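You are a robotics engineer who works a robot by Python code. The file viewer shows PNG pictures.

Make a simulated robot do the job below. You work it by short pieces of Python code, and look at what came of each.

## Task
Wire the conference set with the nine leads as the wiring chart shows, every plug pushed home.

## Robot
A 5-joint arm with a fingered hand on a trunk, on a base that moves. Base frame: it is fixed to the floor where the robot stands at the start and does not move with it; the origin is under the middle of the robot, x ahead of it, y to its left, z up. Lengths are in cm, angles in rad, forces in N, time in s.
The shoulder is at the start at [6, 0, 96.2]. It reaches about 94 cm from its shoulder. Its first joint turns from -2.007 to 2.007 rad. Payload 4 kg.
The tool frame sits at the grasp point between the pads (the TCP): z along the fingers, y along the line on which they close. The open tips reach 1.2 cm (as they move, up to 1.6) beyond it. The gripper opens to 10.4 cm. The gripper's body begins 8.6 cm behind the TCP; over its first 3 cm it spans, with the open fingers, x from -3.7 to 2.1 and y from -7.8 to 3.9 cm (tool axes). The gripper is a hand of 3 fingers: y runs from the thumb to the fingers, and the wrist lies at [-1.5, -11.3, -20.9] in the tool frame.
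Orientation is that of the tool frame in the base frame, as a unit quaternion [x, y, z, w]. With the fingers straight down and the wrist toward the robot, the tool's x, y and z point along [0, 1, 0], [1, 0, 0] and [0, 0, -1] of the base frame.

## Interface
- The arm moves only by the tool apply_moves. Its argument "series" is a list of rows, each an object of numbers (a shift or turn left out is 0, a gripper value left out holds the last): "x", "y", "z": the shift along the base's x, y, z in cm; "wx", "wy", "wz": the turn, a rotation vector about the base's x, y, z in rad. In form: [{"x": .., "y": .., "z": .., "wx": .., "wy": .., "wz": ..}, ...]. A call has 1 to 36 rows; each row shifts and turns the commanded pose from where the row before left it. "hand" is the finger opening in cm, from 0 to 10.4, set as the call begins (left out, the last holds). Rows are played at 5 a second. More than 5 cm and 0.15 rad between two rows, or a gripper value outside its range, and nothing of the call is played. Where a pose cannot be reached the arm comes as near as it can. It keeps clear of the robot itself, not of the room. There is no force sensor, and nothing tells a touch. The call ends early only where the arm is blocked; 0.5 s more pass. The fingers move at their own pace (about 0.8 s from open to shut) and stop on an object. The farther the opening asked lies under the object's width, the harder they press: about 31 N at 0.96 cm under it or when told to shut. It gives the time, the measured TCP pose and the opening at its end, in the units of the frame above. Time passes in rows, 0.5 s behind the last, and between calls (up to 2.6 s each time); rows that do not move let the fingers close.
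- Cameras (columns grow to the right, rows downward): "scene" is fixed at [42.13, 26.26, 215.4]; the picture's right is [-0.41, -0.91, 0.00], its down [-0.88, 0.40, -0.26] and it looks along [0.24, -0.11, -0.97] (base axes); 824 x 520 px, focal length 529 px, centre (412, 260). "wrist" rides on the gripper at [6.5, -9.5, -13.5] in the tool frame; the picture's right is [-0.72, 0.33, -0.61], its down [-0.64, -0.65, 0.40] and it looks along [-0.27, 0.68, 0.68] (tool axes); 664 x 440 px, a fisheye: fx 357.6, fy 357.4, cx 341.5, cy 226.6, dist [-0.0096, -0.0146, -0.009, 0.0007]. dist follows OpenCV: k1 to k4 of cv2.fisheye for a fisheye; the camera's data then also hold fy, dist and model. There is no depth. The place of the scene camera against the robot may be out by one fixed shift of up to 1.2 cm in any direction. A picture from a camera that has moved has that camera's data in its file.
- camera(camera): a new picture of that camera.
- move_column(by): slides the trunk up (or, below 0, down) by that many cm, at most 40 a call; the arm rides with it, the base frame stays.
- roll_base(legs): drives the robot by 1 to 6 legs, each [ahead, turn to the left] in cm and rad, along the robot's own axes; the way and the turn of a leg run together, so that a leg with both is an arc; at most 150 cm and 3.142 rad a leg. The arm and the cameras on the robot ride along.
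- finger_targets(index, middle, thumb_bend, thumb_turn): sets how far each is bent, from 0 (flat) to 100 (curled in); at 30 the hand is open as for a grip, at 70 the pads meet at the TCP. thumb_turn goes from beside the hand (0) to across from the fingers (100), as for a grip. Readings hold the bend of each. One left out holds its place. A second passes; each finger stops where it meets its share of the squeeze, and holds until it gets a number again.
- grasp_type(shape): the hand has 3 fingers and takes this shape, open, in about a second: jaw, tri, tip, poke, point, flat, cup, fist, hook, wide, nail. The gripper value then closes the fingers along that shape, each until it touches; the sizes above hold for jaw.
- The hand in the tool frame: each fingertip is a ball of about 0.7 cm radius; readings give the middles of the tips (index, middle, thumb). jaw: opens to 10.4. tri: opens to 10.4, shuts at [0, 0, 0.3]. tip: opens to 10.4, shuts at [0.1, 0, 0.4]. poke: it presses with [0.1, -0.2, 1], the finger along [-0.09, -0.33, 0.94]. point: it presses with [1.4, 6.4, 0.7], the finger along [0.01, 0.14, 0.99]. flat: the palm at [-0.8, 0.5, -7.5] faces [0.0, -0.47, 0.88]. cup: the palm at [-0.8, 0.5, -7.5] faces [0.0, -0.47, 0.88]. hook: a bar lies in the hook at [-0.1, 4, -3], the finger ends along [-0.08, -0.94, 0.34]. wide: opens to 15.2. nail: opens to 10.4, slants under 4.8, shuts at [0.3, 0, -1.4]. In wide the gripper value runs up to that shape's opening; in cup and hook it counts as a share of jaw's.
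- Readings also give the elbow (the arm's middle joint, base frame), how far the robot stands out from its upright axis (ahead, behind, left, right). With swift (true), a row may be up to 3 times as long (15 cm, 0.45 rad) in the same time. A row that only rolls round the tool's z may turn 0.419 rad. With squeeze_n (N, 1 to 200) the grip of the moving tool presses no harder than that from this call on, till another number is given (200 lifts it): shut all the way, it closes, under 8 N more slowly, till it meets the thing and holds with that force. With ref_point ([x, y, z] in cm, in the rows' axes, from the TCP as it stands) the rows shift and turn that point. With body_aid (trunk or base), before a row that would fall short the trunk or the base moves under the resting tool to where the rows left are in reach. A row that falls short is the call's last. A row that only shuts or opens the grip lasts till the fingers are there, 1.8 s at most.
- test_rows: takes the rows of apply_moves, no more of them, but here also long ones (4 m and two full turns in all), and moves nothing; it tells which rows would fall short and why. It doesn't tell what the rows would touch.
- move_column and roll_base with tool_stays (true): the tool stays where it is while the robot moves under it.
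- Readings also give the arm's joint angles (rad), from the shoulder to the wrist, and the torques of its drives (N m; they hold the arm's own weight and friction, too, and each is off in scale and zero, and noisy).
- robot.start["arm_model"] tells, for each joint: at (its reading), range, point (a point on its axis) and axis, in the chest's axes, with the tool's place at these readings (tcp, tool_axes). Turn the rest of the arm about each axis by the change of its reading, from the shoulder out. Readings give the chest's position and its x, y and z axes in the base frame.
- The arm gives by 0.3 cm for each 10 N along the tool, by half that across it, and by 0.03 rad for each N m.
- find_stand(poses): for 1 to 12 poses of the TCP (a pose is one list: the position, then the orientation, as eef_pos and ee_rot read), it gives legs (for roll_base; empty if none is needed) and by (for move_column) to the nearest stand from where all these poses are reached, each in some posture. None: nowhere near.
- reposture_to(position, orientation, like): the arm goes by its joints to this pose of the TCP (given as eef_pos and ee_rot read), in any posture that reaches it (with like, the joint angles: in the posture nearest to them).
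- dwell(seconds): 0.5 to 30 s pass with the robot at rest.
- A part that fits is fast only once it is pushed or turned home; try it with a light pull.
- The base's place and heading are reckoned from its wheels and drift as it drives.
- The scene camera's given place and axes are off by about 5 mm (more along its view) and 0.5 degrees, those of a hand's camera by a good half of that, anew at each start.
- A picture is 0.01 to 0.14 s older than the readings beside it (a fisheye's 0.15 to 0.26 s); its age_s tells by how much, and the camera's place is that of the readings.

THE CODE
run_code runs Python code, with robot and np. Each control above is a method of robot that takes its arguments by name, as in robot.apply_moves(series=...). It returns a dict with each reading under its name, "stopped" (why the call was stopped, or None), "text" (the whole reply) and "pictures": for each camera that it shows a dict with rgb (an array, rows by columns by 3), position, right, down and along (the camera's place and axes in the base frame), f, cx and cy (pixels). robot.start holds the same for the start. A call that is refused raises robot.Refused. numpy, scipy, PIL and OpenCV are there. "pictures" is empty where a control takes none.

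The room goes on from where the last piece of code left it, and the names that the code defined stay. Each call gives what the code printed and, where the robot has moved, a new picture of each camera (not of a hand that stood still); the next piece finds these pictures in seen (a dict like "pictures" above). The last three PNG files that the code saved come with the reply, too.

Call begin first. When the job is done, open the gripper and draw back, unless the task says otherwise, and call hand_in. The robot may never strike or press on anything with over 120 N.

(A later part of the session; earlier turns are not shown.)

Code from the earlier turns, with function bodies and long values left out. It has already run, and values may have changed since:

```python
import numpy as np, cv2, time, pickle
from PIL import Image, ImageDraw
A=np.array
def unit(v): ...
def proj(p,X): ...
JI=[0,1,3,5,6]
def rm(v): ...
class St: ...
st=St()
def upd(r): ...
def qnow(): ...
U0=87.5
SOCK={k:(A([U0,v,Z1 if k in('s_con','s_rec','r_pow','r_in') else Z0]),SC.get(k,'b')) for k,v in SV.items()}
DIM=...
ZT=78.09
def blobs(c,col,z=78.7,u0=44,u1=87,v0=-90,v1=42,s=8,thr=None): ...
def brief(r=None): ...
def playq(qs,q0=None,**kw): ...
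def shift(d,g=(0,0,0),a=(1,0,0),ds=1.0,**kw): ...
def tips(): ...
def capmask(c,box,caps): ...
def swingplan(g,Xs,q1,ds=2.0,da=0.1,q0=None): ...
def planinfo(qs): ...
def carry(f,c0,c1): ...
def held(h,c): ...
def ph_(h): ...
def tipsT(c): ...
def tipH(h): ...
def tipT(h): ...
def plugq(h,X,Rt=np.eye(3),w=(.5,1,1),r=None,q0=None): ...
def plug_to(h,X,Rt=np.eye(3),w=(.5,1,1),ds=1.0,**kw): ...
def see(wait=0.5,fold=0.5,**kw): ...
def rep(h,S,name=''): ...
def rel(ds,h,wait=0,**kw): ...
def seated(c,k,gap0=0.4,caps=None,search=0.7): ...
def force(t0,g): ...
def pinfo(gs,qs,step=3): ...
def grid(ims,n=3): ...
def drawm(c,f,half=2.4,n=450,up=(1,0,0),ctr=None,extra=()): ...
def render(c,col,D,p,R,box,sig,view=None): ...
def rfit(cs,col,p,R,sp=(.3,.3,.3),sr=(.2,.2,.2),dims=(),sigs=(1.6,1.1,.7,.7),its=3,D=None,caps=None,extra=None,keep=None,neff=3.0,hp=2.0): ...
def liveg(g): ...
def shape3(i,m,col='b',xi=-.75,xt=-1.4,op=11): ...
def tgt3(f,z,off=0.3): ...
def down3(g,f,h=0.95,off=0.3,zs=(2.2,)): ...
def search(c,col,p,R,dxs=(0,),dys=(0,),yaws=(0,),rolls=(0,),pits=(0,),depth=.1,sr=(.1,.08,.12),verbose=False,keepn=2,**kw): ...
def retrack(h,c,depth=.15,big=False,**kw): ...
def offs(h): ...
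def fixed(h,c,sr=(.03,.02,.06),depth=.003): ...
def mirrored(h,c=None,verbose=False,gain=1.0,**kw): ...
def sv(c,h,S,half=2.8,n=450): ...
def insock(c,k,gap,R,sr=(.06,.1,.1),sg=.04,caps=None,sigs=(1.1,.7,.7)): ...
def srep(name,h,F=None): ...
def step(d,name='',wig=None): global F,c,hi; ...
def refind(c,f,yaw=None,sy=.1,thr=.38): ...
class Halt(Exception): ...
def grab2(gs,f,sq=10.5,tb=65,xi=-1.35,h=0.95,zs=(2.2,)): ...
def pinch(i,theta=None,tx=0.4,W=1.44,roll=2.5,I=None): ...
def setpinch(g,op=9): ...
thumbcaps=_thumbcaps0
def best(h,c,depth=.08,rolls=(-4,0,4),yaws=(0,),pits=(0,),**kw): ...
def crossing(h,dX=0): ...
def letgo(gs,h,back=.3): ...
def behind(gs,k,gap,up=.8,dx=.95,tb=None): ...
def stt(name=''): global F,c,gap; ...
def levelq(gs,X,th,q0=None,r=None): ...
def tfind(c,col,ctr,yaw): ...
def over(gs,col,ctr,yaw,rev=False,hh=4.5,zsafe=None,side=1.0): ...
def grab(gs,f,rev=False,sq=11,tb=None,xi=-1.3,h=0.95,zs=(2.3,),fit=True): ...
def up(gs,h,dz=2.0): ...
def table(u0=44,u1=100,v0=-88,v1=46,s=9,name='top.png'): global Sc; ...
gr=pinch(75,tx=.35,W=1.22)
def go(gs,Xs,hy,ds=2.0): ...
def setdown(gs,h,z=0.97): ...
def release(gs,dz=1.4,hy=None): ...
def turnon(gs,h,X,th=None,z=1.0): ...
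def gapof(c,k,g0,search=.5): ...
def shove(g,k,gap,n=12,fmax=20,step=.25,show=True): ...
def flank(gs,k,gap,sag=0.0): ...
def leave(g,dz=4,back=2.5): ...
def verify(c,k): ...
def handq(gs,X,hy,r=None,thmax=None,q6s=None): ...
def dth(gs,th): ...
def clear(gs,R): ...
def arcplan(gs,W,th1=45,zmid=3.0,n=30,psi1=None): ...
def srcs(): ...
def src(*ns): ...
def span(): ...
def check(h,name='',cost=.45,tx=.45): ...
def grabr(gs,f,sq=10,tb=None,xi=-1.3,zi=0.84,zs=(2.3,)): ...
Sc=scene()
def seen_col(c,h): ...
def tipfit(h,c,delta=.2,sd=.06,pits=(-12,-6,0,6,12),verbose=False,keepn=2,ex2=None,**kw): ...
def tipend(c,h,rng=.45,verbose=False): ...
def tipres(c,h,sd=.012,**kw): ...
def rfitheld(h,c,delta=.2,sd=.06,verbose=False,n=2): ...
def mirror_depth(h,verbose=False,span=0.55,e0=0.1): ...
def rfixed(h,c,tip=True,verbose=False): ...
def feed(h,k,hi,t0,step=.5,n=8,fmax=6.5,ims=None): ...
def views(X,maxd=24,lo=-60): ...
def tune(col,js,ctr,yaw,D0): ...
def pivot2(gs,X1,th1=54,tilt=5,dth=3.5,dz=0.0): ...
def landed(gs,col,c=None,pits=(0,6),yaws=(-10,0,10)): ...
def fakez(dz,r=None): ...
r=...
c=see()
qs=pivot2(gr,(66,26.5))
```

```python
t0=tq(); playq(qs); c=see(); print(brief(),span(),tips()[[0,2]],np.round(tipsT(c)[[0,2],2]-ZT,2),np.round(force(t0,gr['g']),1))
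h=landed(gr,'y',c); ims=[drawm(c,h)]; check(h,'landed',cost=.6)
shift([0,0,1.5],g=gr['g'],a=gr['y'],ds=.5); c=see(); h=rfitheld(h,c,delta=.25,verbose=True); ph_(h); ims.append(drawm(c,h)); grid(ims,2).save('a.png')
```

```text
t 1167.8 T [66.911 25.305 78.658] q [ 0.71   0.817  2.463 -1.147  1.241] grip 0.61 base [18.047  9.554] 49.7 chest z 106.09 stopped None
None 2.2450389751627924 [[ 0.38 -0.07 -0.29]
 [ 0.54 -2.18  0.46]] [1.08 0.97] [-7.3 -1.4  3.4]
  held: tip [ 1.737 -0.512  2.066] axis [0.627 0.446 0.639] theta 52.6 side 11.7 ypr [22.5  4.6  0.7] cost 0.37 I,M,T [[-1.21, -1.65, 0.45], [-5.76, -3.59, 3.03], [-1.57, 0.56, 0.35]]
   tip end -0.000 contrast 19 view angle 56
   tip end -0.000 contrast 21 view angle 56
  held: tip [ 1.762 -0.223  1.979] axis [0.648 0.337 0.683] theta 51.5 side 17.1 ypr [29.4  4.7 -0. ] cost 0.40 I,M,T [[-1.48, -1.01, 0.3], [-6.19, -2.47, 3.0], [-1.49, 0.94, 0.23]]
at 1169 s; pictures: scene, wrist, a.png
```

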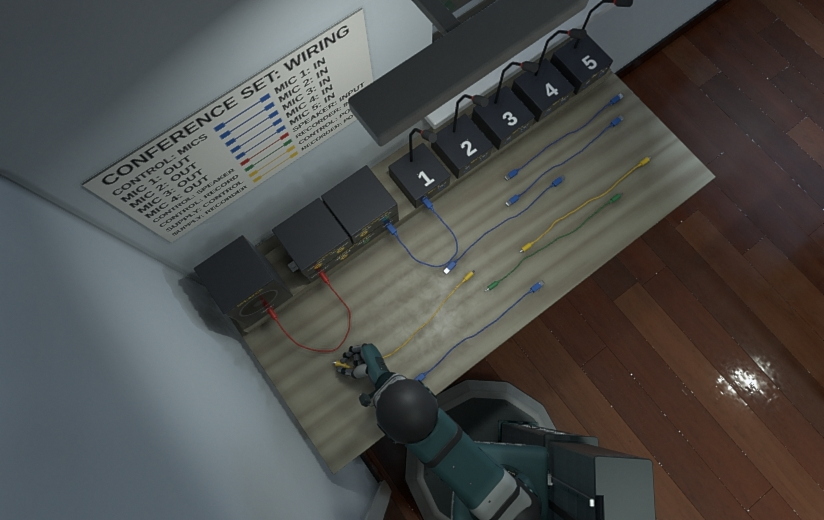

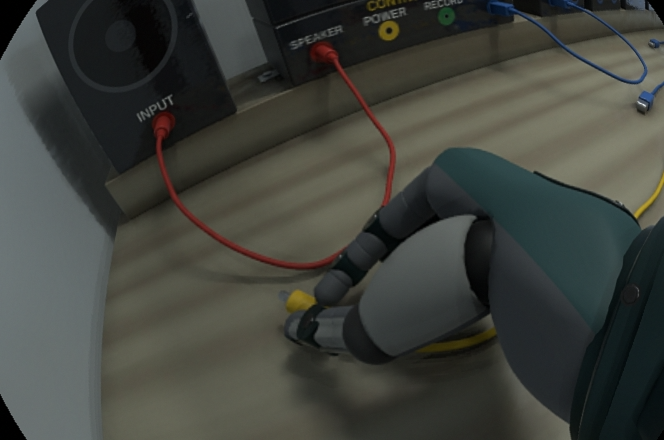

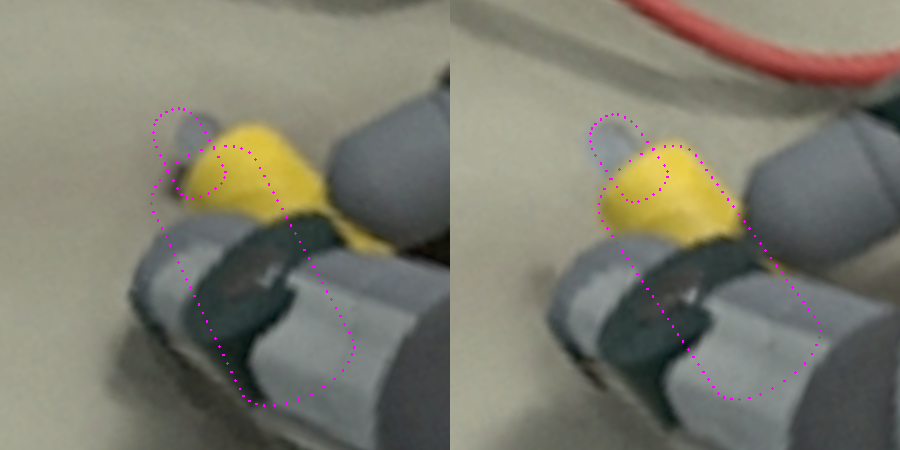

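```python
code='''
def alpha(c,col,box):
    x0,y0,w,h=box; V=c['rgb'][y0:y0+h,x0:x0+w].astype(np.float32); R_,G_,B_=V[...,0],V[...,1],V[...,2]; m=V.max(2)+5
    if col=='y': return np.clip(((np.minimum(R_,G_*1.1)-B_)/m-.30)/.30,0,1)
    if col=='g': return np.clip(((G_-R_)/m-.08)/.30,0,1)
    if col=='r': return np.clip(((R_-G_)/m-.12)/.36,0,1)
    return np.clip(((B_-R_)/m-.2)/.36,0,1)
def tipprior(c,delta=.25,sd=.06,sc=.06,sq=.14):
    T=tipsT(c)[[0,2]]; M=T.mean(0); y=unit(T[0]-T[1])
    def ex(p,R):
        a=R[:,0]; n=unit(np.cross(y,a)); l=np.cross(a,n)
        return [((M-p)@n-delta)/sd,((M-p)@l)/sc,(y@a)/sq]
    return ex
def maskfit(c,col,p,R,ex,sr=(.15,.15),sigs=(2.0,1.2,.8),keep=None):
    D=DIM[col]; uv=proj(c,p+A([[a,b,e] for a in(-D['Lb'],D['Lt']) for b in(-.7,.7) for e in(-.6,.6)])@R.T)
    lo=np.maximum(np.floor(uv.min(0)-14),0).astype(int); hi=np.minimum(np.ceil(uv.max(0)+14),c['rgb'].shape[1::-1]).astype(int); box=(*lo,*(hi-lo)); al=alpha(c,col,box)
    occ=capmask(c,box,thumbcaps(c)); un=lambda x:(p+x[:3],R@rm([0,x[3],x[4]])); x=np.zeros(5); stp=A([.02,.02,.02,.02,.02]); pri=A([.5,.5,.5,*sr])
    for sig in sigs:
        p1,R1=un(x); use=~capmask(c,box,[(p1-R1[:,0]*(D['Lb']+.1),p1-R1[:,0]*(D['Lb']+3),.5)]); sil=render(c,col,D,p1,R1,box,.3)[0][...,0]<.5
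        use&=cv2.distanceTransform((~sil).astype(np.uint8),cv2.DIST_L2,5)<3+2*sig
        if keep is not None: use&=keep(c,box)
        vis=(~occ).astype(np.float32); ab=cv2.GaussianBlur(al*vis,(0,0),max(.3,np.sqrt(sig*sig-.5)))
        def res(x):
            p1,R1=un(x); C,_,nb=render(c,col,D,p1,R1,box,.7); m=C[...,1:nb].sum(2); e=cv2.GaussianBlur(m*vis,(0,0),max(.3,np.sqrt(sig*sig-.5)))-ab
            return np.r_[e[use]/.35,np.minimum(m-al,0)[use&occ]/.35,ex(p1,R1),x/pri]
        for it in range(4):
            e=res(x); J=A([(res(x+stp*u)-res(x-stp*u))/(2*s) for u,s in zip(np.eye(5),stp)]); d=-np.linalg.solve(J@J.T,J@e); x=x+d/max(1,np.abs(d/stp).max()/15)
    p1,R1=un(x); e=res(x); sd=np.sqrt(np.diag(np.linalg.inv(J@J.T)))
    return held(dict(p=p1,R=R1,D=D,col=col,med=float(e@e)/100,n=int(use.sum()),sd=np.r_[sd[:3],0,sd[3:]],dbg=(al,occ,box)),c)
def rinit(h,c,delta=.25):
    g=maskfit(c,h['col'],*carry(h,h['c'],c),tipprior(c,delta)); g['tx']=h.get('tx',0); return g
'''
open('lib67.py','w').write(code); exec(code)
g=rinit(h,c); ph_(g); print(g['sd'])
al,occ,box=g['dbg']; M=np.stack([al,occ*.5,al*0],-1)
g2=held(rfit([c],'y',g['p'],g['R'],sr=(.05,.08,.08),sigs=(.8,.7),extra=tipprior(c)),c); ph_(g2)
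grid([drawm(c,g),drawm(c,g2),Image.fromarray((M*255).astype(np.uint8)).resize((box[2]*5,box[3]*5),0)],3).save('a.png')
```

```text
held: tip [ 1.709 -0.121  2.039] axis [0.627 0.374 0.683] theta 53.1 side 15.4 ypr [27.3  3.5  0.1] cost 1.38 I,M,T [[-1.5, -1.02, 0.35], [-6.2, -2.65, 2.94], [-1.57, 0.93, 0.27]]
[0.057 0.012 0.083 0.    0.054 0.019]
  held: tip [ 1.796 -0.243  1.94 ] axis [0.663 0.331 0.671] theta 50.3 side 17.2 ypr [29.6  5.9 -0. ] cost 0.40 I,M,T [[-1.47, -1.01, 0.3], [-6.13, -2.45, 3.08], [-1.47, 0.94, 0.23]]
at 1169 s; pictures: a.png
```

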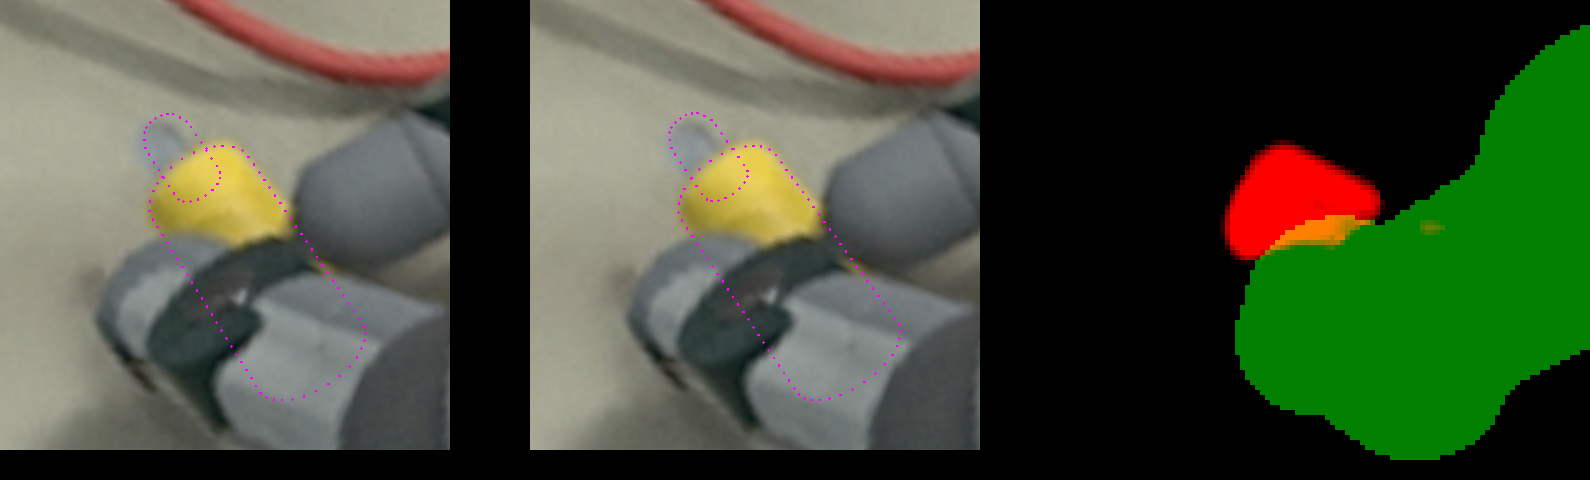

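```python
h=g; k='s_con'; S=SOCK[k][0]
q1,e,yp=plugq(h,S-[2.5,0,0],q0=qnow()); print(q1[JI],e,yp)
X0=tipT(h); qs=swingplan(tipH(h),[X0+[1,-1,4],A([74,21,90]),A([81,17,S[2]]),S-[2.5,0,0]],q1,ds=1.3); print(planinfo(qs)); playq(qs); c=see()
g=rinit(h,c); ph_(g); rep(g,S)
g2=held(rfit([c],'y',g['p'],g['R'],sr=(.05,.08,.08),sigs=(.8,.7),extra=tipprior(c)),c); ph_(g2); tipend(c,g2,verbose=True)
grid([sv(c,g,S,half=4,n=500),drawm(c,g,half=2,n=500),drawm(c,g2,half=2,n=500)],3).save('a.png')
```

```text
[ 0.904  0.526  2.094 -0.359  1.694] 1.1285109859406781e-13 [ 0.    -0.    22.198]
rows 20 zmin 79.1 umax 84.2 vmax 29.3
  held: tip [ 1.906 -0.279  1.913] axis [0.698 0.299 0.651] theta 47.5 side 18.4 ypr [ 1.9  6.1 22.2] cost 1.97 I,M,T [[-1.42, -1.14, 0.29], [-6.1, -2.29, 3.28], [-1.48, 0.97, 0.23]]
 tip-socket [-2.57  0.11  0.39] ypr [ 1.9  6.1 22.2] tipH [ 1.91 -0.28  1.91] cost 1.97 tq [  0.8  -10.57  -3.86  -1.28] rings 6
  held: tip [ 2.006 -0.43   1.789] axis [0.757 0.215 0.617] theta 42.0 side 21.5 ypr [ 4.2 11.9 21.9] cost 0.62 I,M,T [[-1.44, -1.07, 0.29], [-5.94, -1.89, 3.65], [-1.34, 1.03, 0.23]]
   tip end +0.356 contrast 30 view angle 65
at 1174 s; pictures: scene, wrist, a.png
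```

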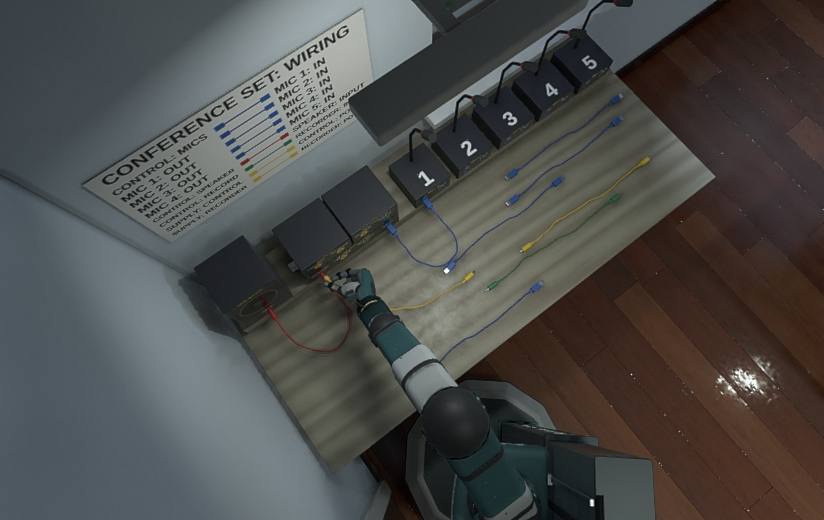

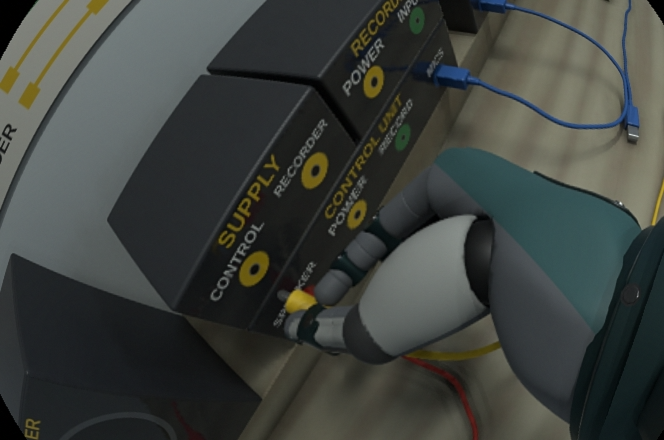

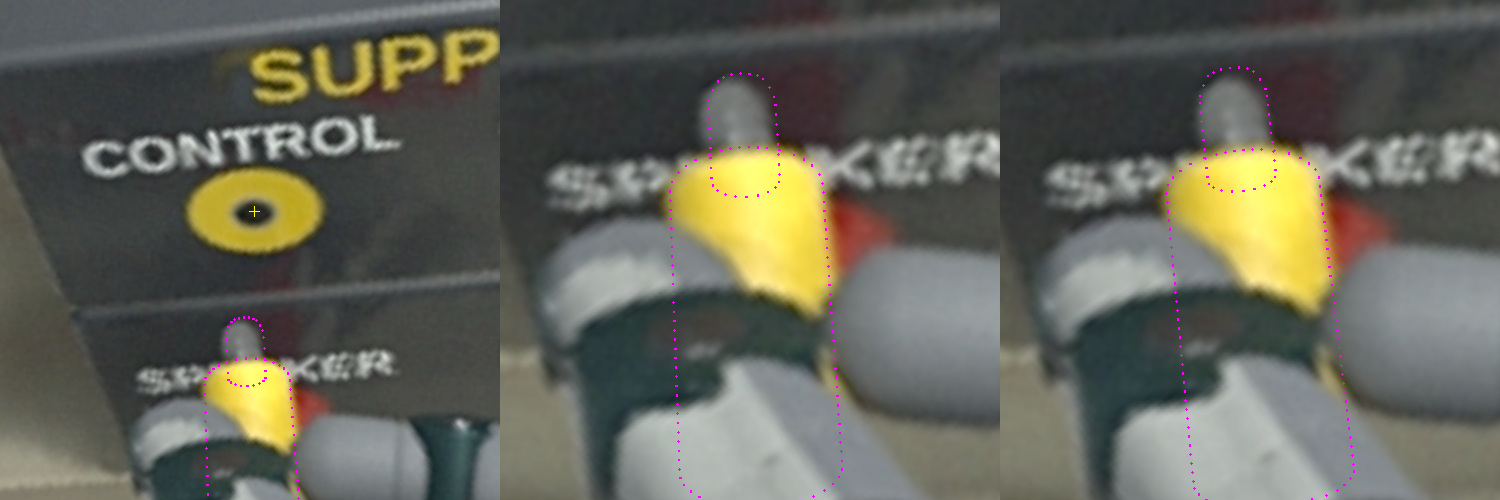

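```python
code='''
def rfull(h,c,delta=.25,depth=None,verbose=False,rng=.18):
    """round plug in the pinch: silhouette first, then shading, with the pin's end; depth from the pinch or kept"""
    col=h['col']; p,R=carry(h,h['c'],c); tp=tipprior(c,delta,sd=.06 if depth is None else .5,sc=.1 if depth is None else .3,sq=.2)
    if depth is None: ex=tp
    else:
        w=unit(p-c['position']); d0=(p-c['position'])@w; ex=lambda p_,R_:tp(p_,R_)+[((p_-c['position'])@w-d0)/depth]
    g=maskfit(c,col,p,R,ex,sr=(.1,.1),sigs=(1.6,.8)) if depth is None else dict(p=p,R=R,col=col)
    g=held(rfit([c],col,g['p'],g['R'],sr=(.05,.005,.06),sigs=(.8,),extra=ex),c)
    for _ in range(2):
        e2,con=tipres(c,g,sd=.02,verbose=verbose,rng=rng)
        if con<14: break
        g=held(rfit([c],col,g['p'],g['R'],sr=(.05,.05,.06),sigs=(.7,),extra=lambda p_,R_:ex(p_,R_)+e2(p_,R_)),c)
    g['tx']=h.get('tx',0); return g
'''
open('lib68.py','w').write(code); exec(code)
h=rfull(g,c,verbose=True); ph_(h); rep(h,S)
plug_to(h,S+[-1.6,-3.2,-1.3],ds=.7); c=see(); h=rfull(h,c,verbose=True); rep(h,S)
plug_to(h,S+[-.75,-3.2,-1.3],ds=.4); c=see(); h=rfull(h,c,verbose=True); rep(h,S); ph_(h); e,con=mirror_depth(h,True)
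grid([drawm(c,h,half=3.5,n=600,ctr=tipT(h)+[1,0,0]),drawm(c,h,half=1.6,n=600,ctr=h['p'])],2).save('a.png')
```

```text
tip end +0.175 contrast 26 view angle 65
   tip end +0.132 contrast 26 view angle 68
  held: tip [ 2.127 -0.501  1.658] axis [0.807 0.191 0.559] theta 37.2 side 21.6 ypr [ 3.  16.3 22. ] cost 0.65 I,M,T [[-1.43, -1.09, 0.29], [-5.66, -1.88, 3.99], [-1.31, 1.01, 0.23]]
 tip-socket [-2.69  0.11  0.78] ypr [ 3.  16.3 22. ] tipH [ 2.13 -0.5   1.66] cost 0.65 tq [  0.8  -10.57  -3.86  -1.28] rings 6
   tip end -0.046 contrast 24 view angle 64
   tip end -0.028 contrast 27 view angle 63
 tip-socket [-1.52 -3.2  -1.59] ypr [ 1.7 -7.4 23.5] tipH [ 1.93 -0.39  1.85] cost 0.36 tq [  0.72 -11.43  -4.44  -1.05] rings 7
   tip end +0.081 contrast 32 view angle 69
   tip end +0.204 contrast 25 view angle 71
 tip-socket [-0.88 -3.23 -0.75] ypr [-1.6 14.9 24.1] tipH [ 2.29 -0.66  1.49] cost 0.54 tq [  0.87 -11.31  -4.27  -1.11] rings 6
  held: tip [ 2.285 -0.661  1.486] axis [0.872 0.111 0.477] theta 29.2 side 23.3 ypr [-1.6 14.9 24.1] cost 0.54 I,M,T [[-1.48, -1.07, 0.31], [-5.28, -1.63, 4.49], [-1.25, 1.02, 0.24]]
   mirror e 0.65 contrast 26 text 1 at z 92.59 [59 33 48 51 18 13 18 22 24 25 25 25 25 25 22 15  6 -1 -1 -1 -1]
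at 1178 s; pictures: scene, wrist, a.png
```

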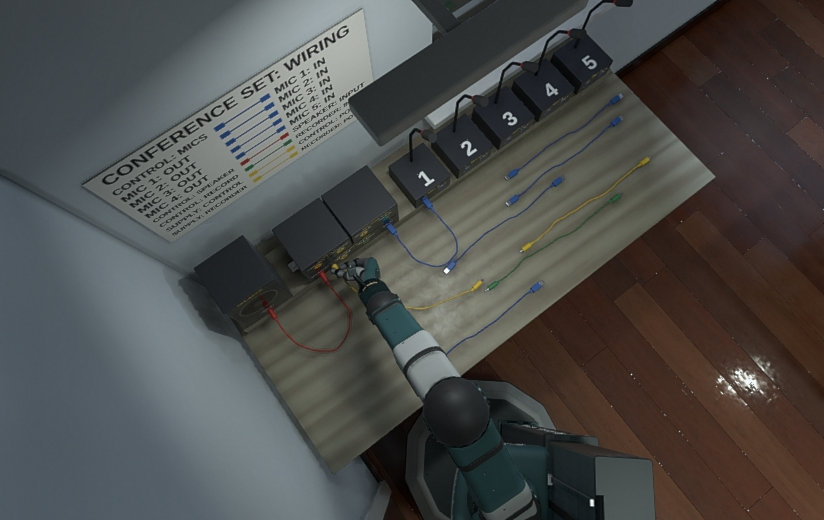

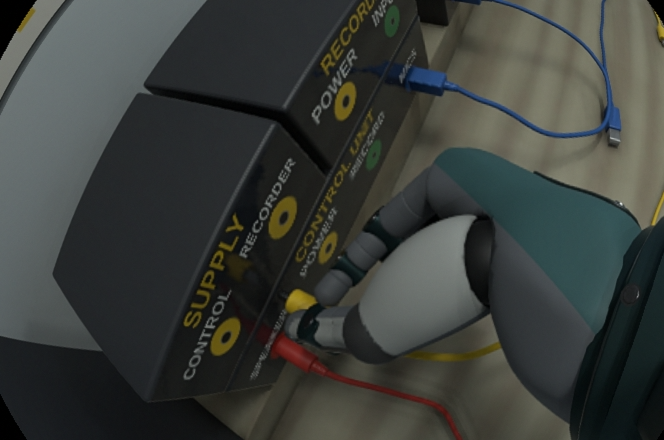

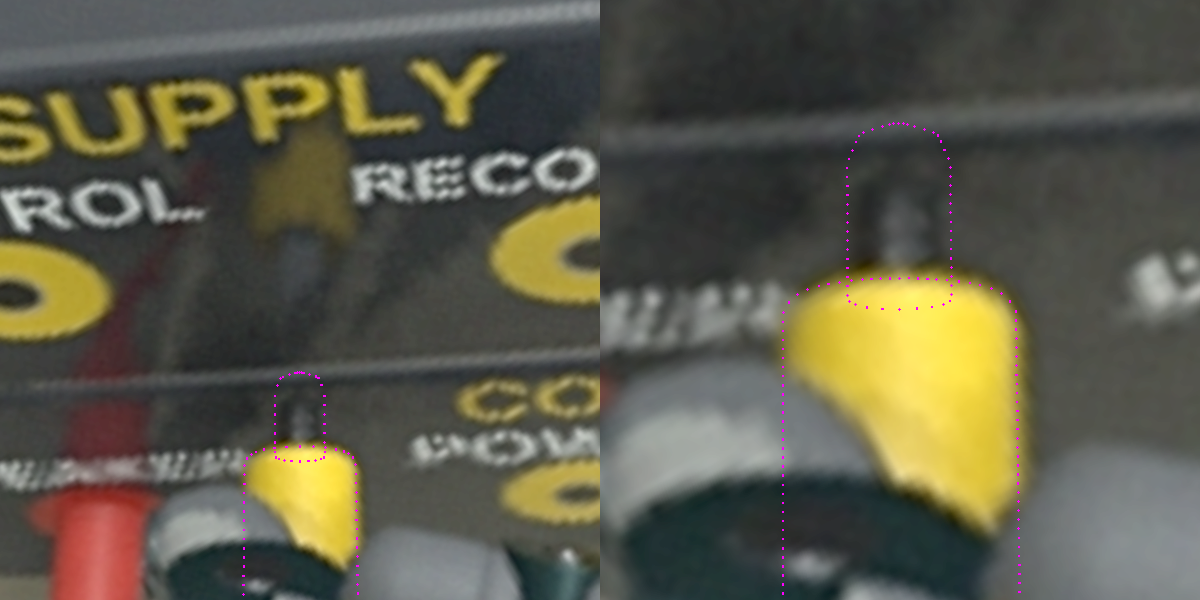

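```python
code='''
def rmir(h,c,delta=.28,verbose=True):
    """round plug: silhouette, pinch and mirrored junction"""
    col=h['col']; tp=tipprior(c,delta,sd=.07,sc=.08,sq=.14); g=maskfit(c,col,*carry(h,h['c'],c),tp,sr=(.1,.1),sigs=(1.6,.8)); con=0
    for it in range(3):
        e,con=mirror_depth(g,verbose,span=.6 if it==0 else .3,e0=.1 if it==0 else 0)
        if con<6 or (it and abs(e)<.025): break
        w=unit(g['p']-c['position']); d0=(g['p']-c['position'])@w+e
        g=maskfit(c,col,g['p']+w*e,g['R'],lambda p_,R_:tp(p_,R_)+[((p_-c['position'])@w-d0)/.01],sr=(.2,.1),sigs=(.8,))
    g['con']=con; g['e']=e; g['tx']=h.get('tx',0); return g
def ryaw(h,c):
    """sideways refit by shading, with depth and pitch kept"""
    p,R=carry(h,h['c'],c); w=unit(p-c['position']); d0=(p-c['position'])@w; a=unit(R[:,0]-w*(w@R[:,0])); n=unit(-w+R[:,0]*(w@R[:,0]))
    g=held(rfit([c],h['col'],p,R,sr=(.03,.06,.06),sigs=(1.,.7),extra=lambda p_,R_:[((p_-c['position'])@w-d0)/.003,(R_[:,0]@n)/.003]),c); g['tx']=h.get('tx',0); return g
'''
open('lib69.py','w').write(code); exec(code)
g=rinit(g,st.log[-2]); ph_(g); g=rmir(g,c); ph_(g); rep(g,S)
for cc in st.log[-3:]:
    g2=ryaw(g,cc); ph_(g2)
grid([drawm(c,g,half=1.6,n=500,ctr=g['p'])]+[drawm(cc,ryaw(g,cc),half=1.6,n=500) for cc in st.log[-3:-1]],3).save('a.png')
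```

```text
held: tip [ 2.086 -0.338  1.696] axis [0.756 0.302 0.58 ] theta 42.6 side 17.7 ypr [-3.9 -5.9 22.7] cost 1.56 I,M,T [[-1.36, -1.19, 0.21], [-5.73, -2.43, 3.62], [-1.46, 0.92, 0.16]]
   mirror e 0.63 contrast 25 text 2 at z 92.55 [69 59 69 44 15 16 21 24 25 26 25 26 25 24 21 14  5  0 -1 -1 -1]
   mirror e -0.00 contrast 24 text 0 at z 92.57 [19 23 25 25 25 25 26 24 23 19 11  3 -1 -2 -2 -2 -2 -2 -2 -2 -2]
  held: tip [ 1.866 -0.044  2.094] axis [0.676 0.36  0.643] theta 49.4 side 15.9 ypr [-5.4 -5.3 24.5] cost 2.49 I,M,T [[-1.53, -1.12, 0.44], [-6.18, -2.56, 3.35], [-1.71, 0.97, 0.36]]
 tip-socket [-0.65 -3.3  -1.68] ypr [-5.4 -5.3 24.5] tipH [ 1.87 -0.04  2.09] cost 2.49 tq [  0.87 -11.31  -4.27  -1.11] rings 6
  held: tip [ 1.782 -0.189  2.149] axis [0.67  0.27  0.691] theta 49.6 side 20.2 ypr [ 4.7  4.6 22.4] cost 0.70 I,M,T [[-1.58, -1.02, 0.45], [-6.42, -1.98, 3.25], [-1.55, 1.09, 0.38]]
  held: tip [ 1.766 -0.2    2.148] axis [0.669 0.263 0.695] theta 49.6 side 20.6 ypr [  2.6 -11.5  24.2] cost 0.39 I,M,T [[-1.57, -1.01, 0.46], [-6.43, -1.93, 3.25], [-1.53, 1.1, 0.38]]
  held: tip [ 1.771 -0.19   2.145] axis [0.67  0.267 0.693] theta 49.6 side 20.4 ypr [ 0.6 -4.2 25. ] cost 0.51 I,M,T [[-1.57, -1.01, 0.46], [-6.42, -1.95, 3.25], [-1.54, 1.1, 0.38]]
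at 1178 s; pictures: a.png
```

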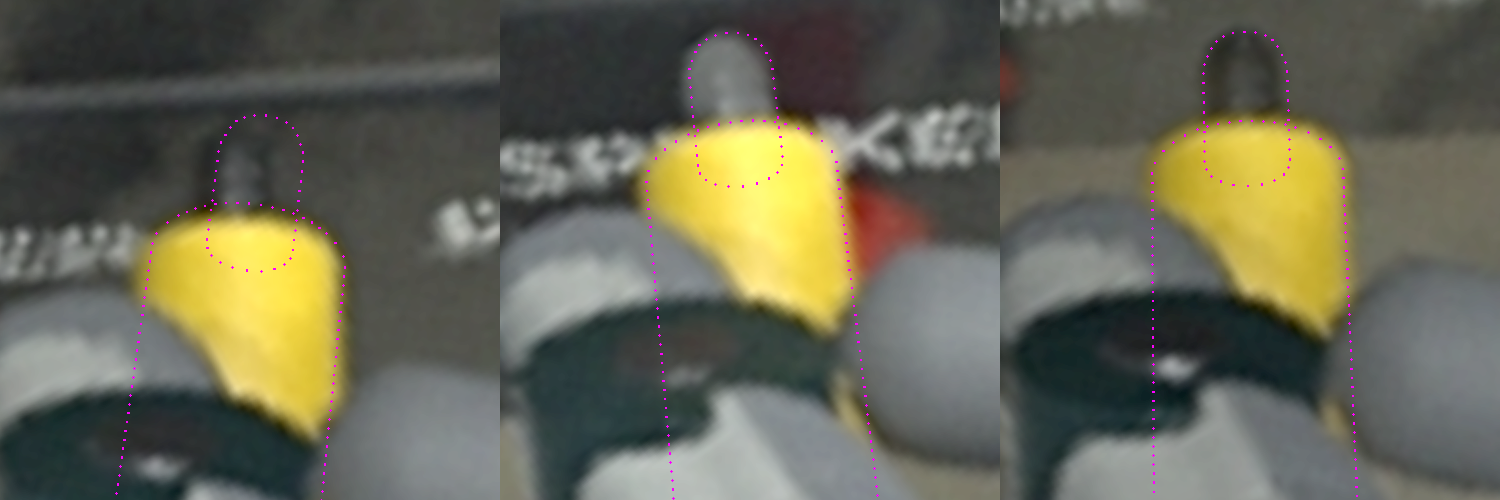

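```python
h=ryaw(g,c); plug_to(h,S+[-.9,0,0],ds=.5); c=see(); h=ryaw(h,c); rep(h,S); ph_(h); mirror_depth(h,True,e0=0)
plug_to(h,S+[-.45,0,0],ds=.25); c=see(); h=ryaw(h,c); rep(h,S); mirror_depth(h,True,e0=0)
grid([sv(c,h,S,half=3.5,n=600),sv(c,h,S,half=1.5,n=600)],2).save('a.png')
```

```text
tip-socket [-0.86 -0.07 -0.05] ypr [ 1.1  0.  28.1] tipH [ 1.77 -0.21  2.16] cost 0.60 tq [  0.79 -10.88  -4.25  -1.17] rings 5
  held: tip [ 1.769 -0.215  2.158] axis [0.668 0.251 0.701] theta 49.6 side 21.2 ypr [ 1.1  0.  28.1] cost 0.60 I,M,T [[-1.59, -0.99, 0.45], [-6.47, -1.85, 3.22], [-1.57, 1.02, 0.41]]
   mirror e 0.03 contrast 64 text 2 at z 94.01 [-2 -2  7 37 64 55 68 55 43 63 40  9 -1 -3 -2 -2 -2 -2 -2 -2 -2]
 tip-socket [-0.45  0.08 -0.03] ypr [ 0.8  0.3 29.5] tipH [ 1.76 -0.23  2.16] cost 0.48 tq [  0.84 -11.05  -4.2   -1.19] rings 5
   mirror e -0.30 contrast 41 text -4 at z 94.02 [ 8 37 64 65 51 33 46 39 21 16  9  1 -1 -2 -1 -1 -1 -1 -1 -1 -1]
at 1182 s; pictures: scene, wrist, a.png
```

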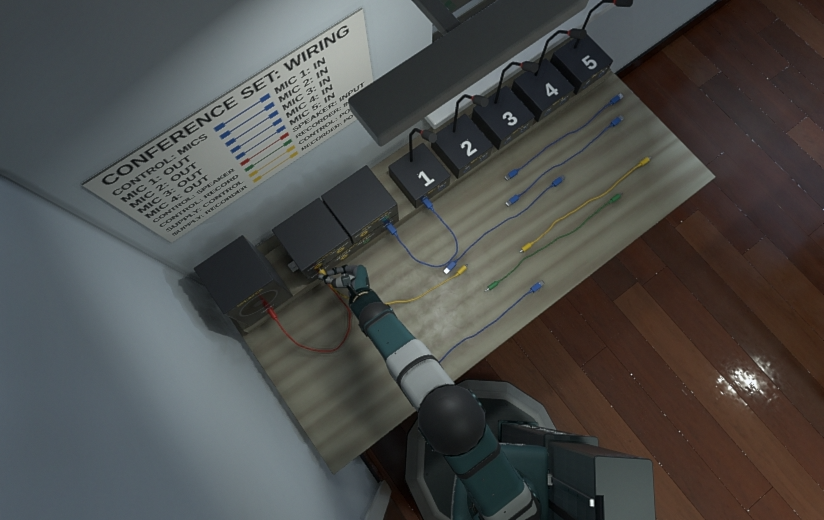

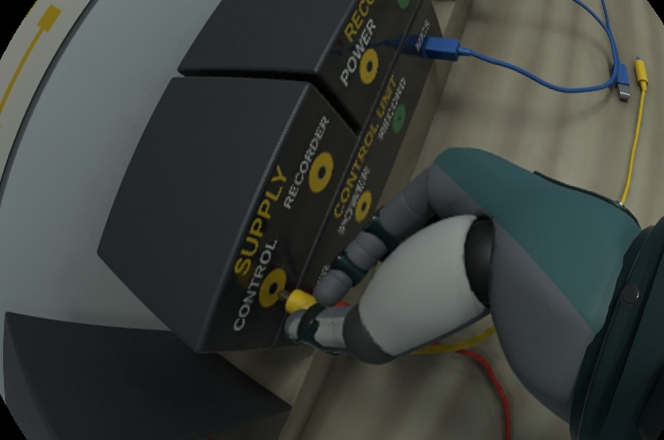

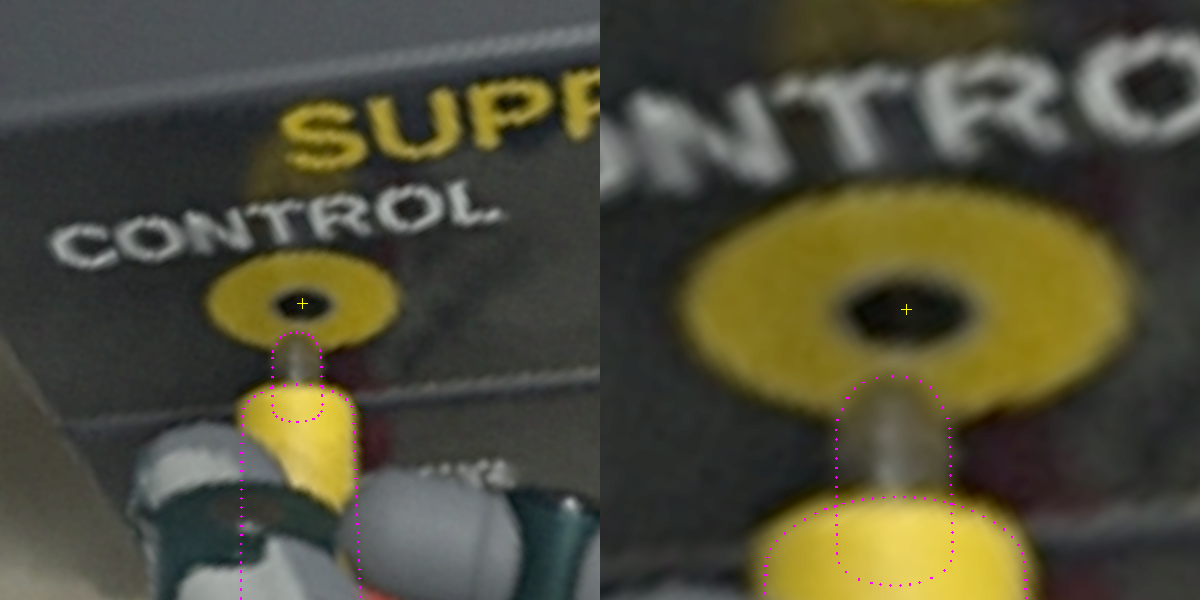

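```python
code='''
def rin(c,k,gap,R,sr=(.03,.03,.06)):
    return insock(c,k,gap,R,sr=sr)
def engage(h,k,depth=.3,ims=None):
    S=SOCK[k][0]; d=S-tipT(h); rel([[max(0,d[0]-.2),d[1],d[2]]],h); c=see(); t0=tq(); h=ryaw(h,c); rep(h,S); d=S-tipT(h); g0=tipH(h)
    if ims is not None: ims.append(sv(c,h,S,half=1.8,n=400))
    s=(d[0]+depth)/3; rel([[s,np.clip(d[1],-.08,.08),np.clip(d[2],-.08,.08)],[s,0,0],[s,0,0]],h); c=see(); F=force(t0,tipH(h)); g=ryaw(h,c); rep(g,S); print('   moved in hand',np.round(tipH(g)-g0,2),'F',np.round(F,1))
    if ims is not None: ims.append(sv(c,g,S,half=1.8,n=400))
    return h,g,t0
'''
open('lib70.py','w').write(code); exec(code)
ims=[]; h,g,t0=engage(h,k,ims=ims); c=g['c']; hi=rin(c,k,U0-g['p'][0],g['R']); srep('in',hi); print(seated(c,k,hi['gap'],search=.3)); grid(ims,2).save('a.png')
```

```text
tip-socket [-0.19 -0.11  0.05] ypr [ 0.5  0.3 29.4] tipH [ 1.77 -0.22  2.16] cost 0.53 tq [  0.85 -11.1   -4.14  -1.21] rings 5
 tip-socket [ 0.23  0.01 -0.05] ypr [-0.7  0.2 29.5] tipH [ 1.7  -0.18  2.11] cost 1.05 tq [  0.62 -11.23  -4.17  -1.16] rings 4
   moved in hand [-0.07  0.04 -0.05] F [-0.2  0.3  0.2]
in gap 0.90 ypr [-3.5 -2.1 29.4] cost 1.00 I,T [[-1.43, -0.74, 0.59], [-1.43, 0.48, 0.09]] 
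(0.6081926499814132, np.float64(57.16127049597115))
at 1185 s; pictures: scene, wrist, a.png
```

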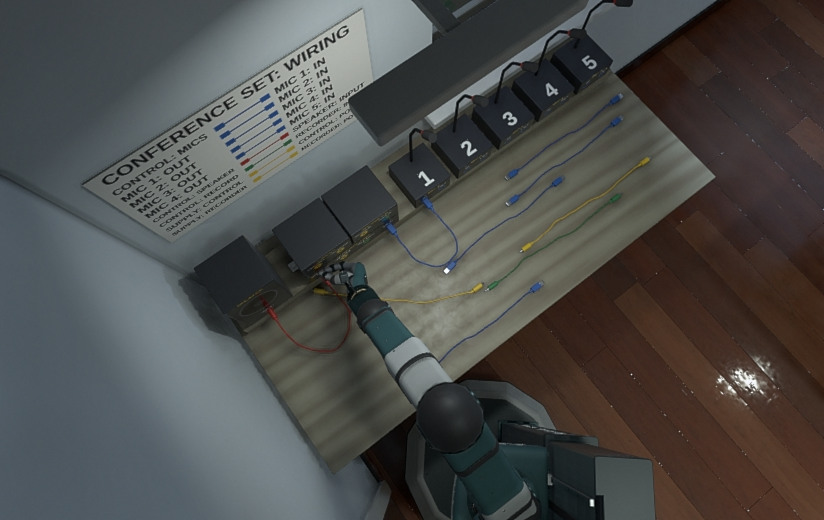

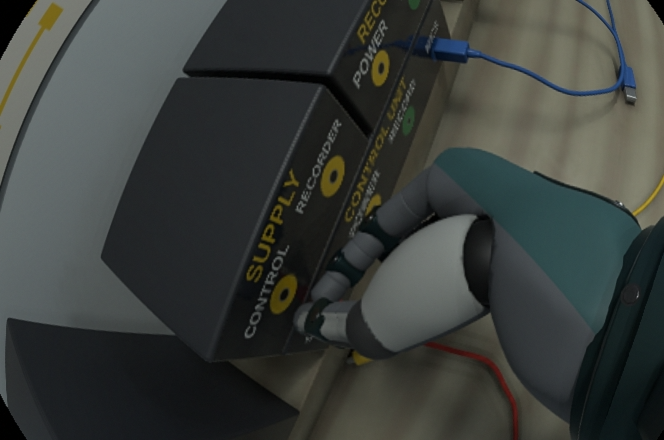

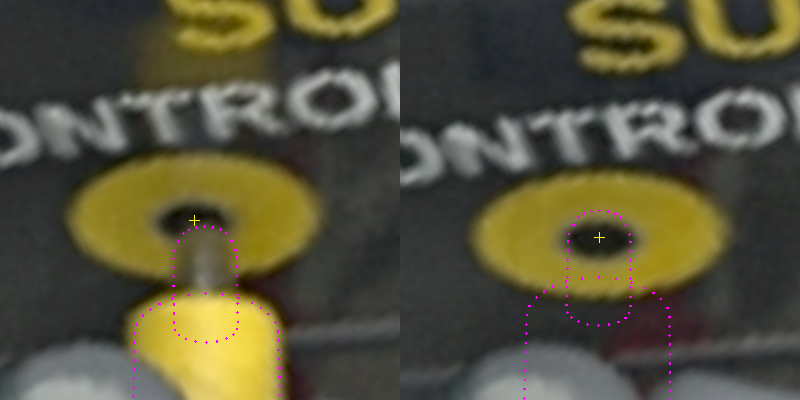

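```python
shift([-7,-4,5],g=gr['g'],a=gr['d'],ds=1.5); setpinch(gr,op=10); c=see(); Image.fromarray(c['rgb']).resize((1328,880)).save('w.png')
shift([-4,-16,3],g=gr['g'],a=gr['d'],ds=3); table(50,95,-30,45,16); print(blobs(Sc,'y',u0=50,u1=88,v0=-25,v1=35))
```

```text
[(array([85.721, 19.966]), np.float64(44.04885539176067), 1.125), (array([ 61.646, -13.458]), np.float64(89.94970507956604), 1.921875)]
at 1190 s; pictures: scene, wrist, w.png, top.png
```

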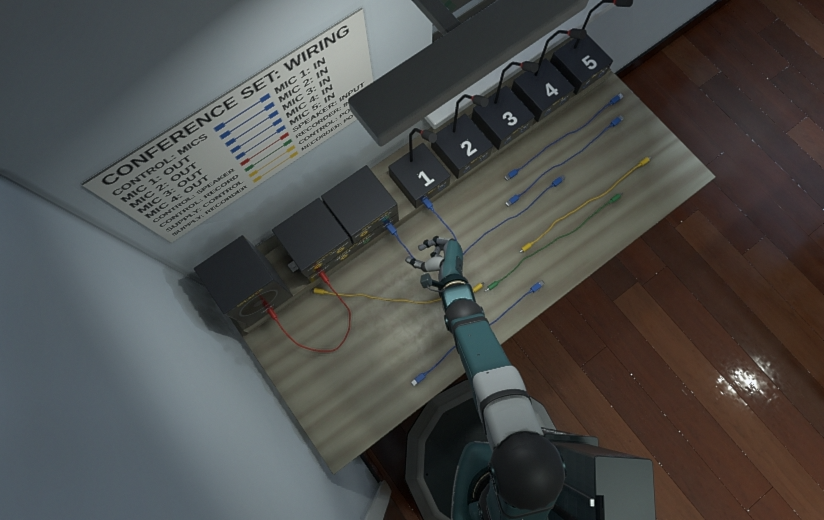

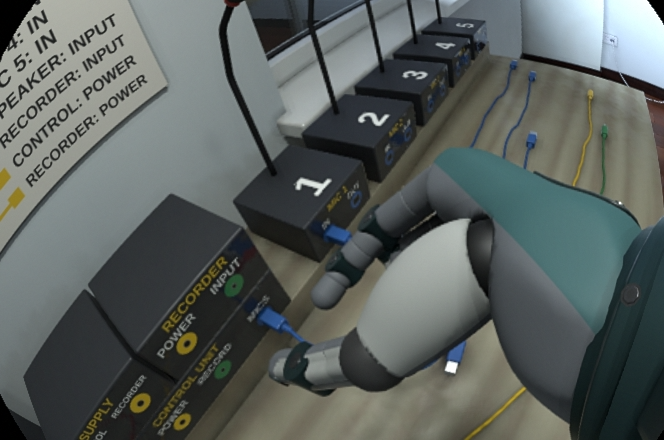

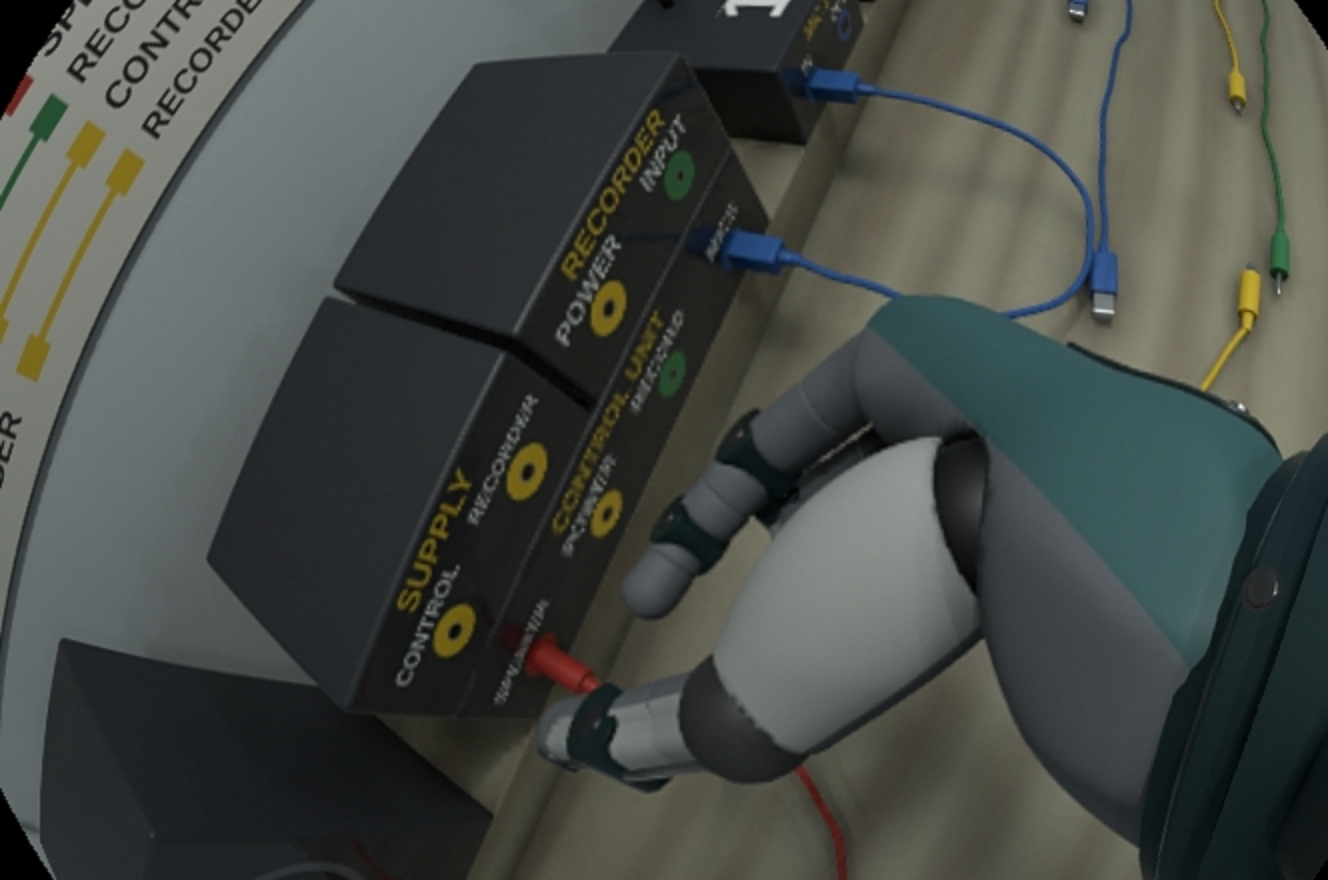

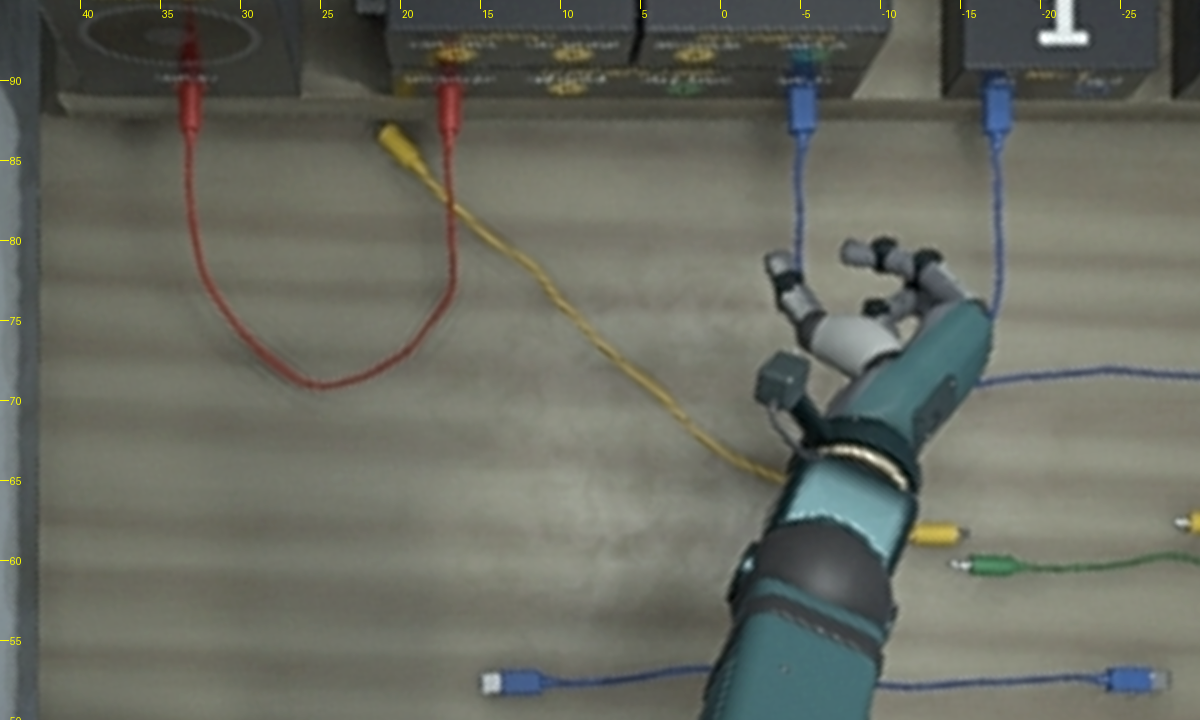

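```python
f=over(gr,'y',(61.65,-13.5),-90,zsafe=ZT+12); ims=[drawm(f['c'],f)]
if f['med']>.45: grid(ims,1).save('a.png'); raise Halt('fit')
h=grabr(gr,f,xi=-1.45); ims.append(drawm(h['c'],h)); grid(ims,3).save('a.png'); check(h,'grab',cost=.6)
shift([0,0,1.3],g=gr['g'],a=gr['y'],ds=.5); print(span())
```

```text
over: q [1.522 0.79  1.572 1.287 2.47 ] lean -18.7 mismatch 0.0
 front [ 61.556 -14.88   78.695] ypr [-89.9  -0.   -0. ] n 1505 cost 0.20 sd [0.005 0.007 0.002] [0.  0.2 0.2]
down: yaw -91.1 mismatch 0.0 lean -18.0 I,T [[-1.35, -1.46, 0.63], [-1.31, 2.33, 0.89]] cost 0.20
  index height 0.76 F [-0.4  0.1  0.7] [ 0.51 -0.38 -0.37]
  closed: heights [0.8  0.71] span 2.33 F [-2.1 -0.2 -2.7]
  held: tip [ 2.913 -1.666 -0.281] axis [ 0.987 -0.107 -0.116] theta -9.7 side 21.8 ypr [-88.4  -8.5   0.1] cost 0.27 I,M,T [[-1.72, -1.18, -0.08], [-2.33, -2.04, 5.46], [-1.83, 1.14, -0.2]]
2.3463588813308167
at 1205 s; pictures: scene, wrist, a.png
```

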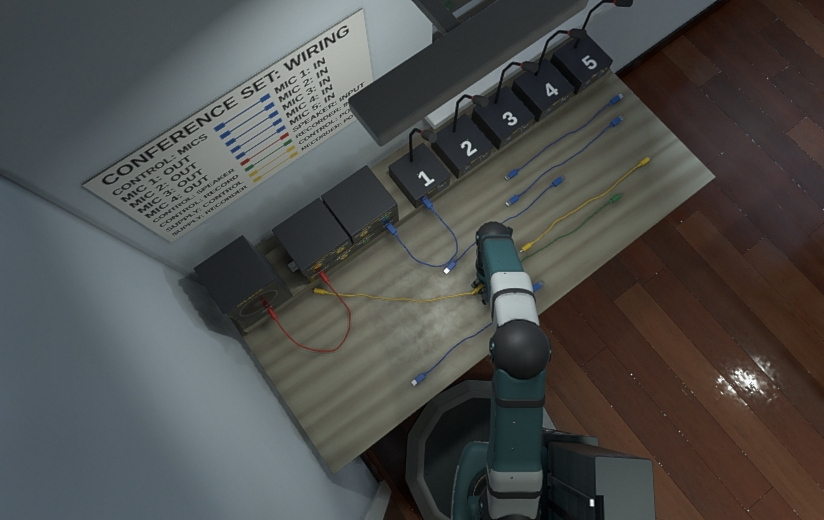

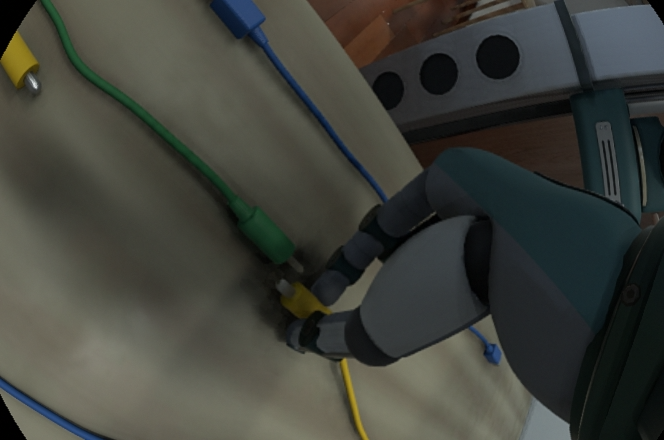

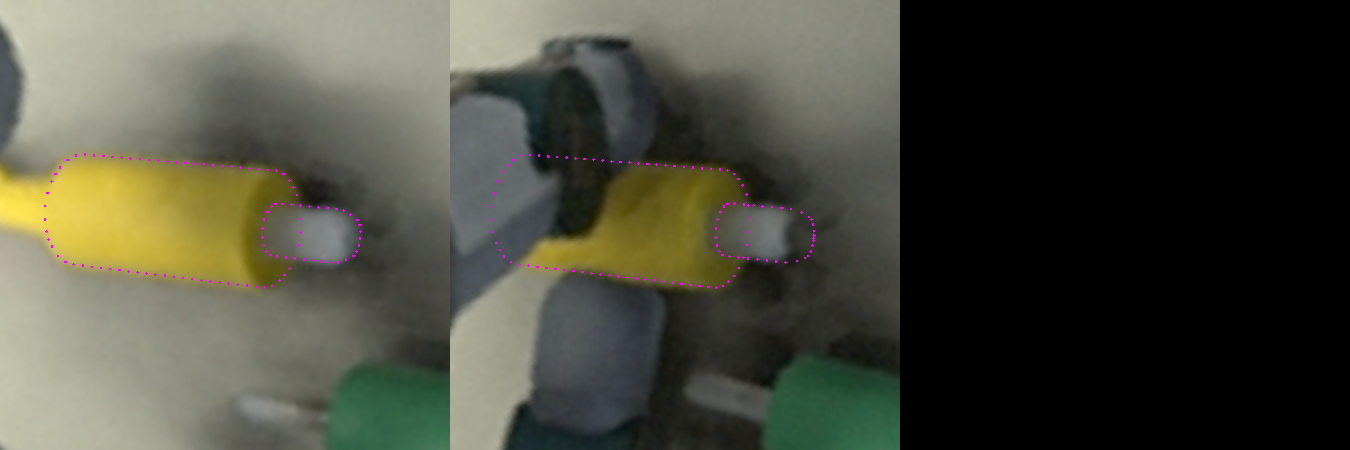

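```python
go(gr,[(63.5,-15.5,ZT+2.4),(65.5,-20,ZT+2.4),(66,-26.5,ZT+2.2)],-90,ds=1.2); print(span()); table(50,95,-40,35,14); print(blobs(Sc,'y',u0=50,u1=88,v0=-10,v1=35))
```

```text
2.4014578905323325
[(array([80.124, 12.487]), np.float64(59.91232508815196), 2.109375)]
at 1208 s; pictures: scene, wrist, top.png
```

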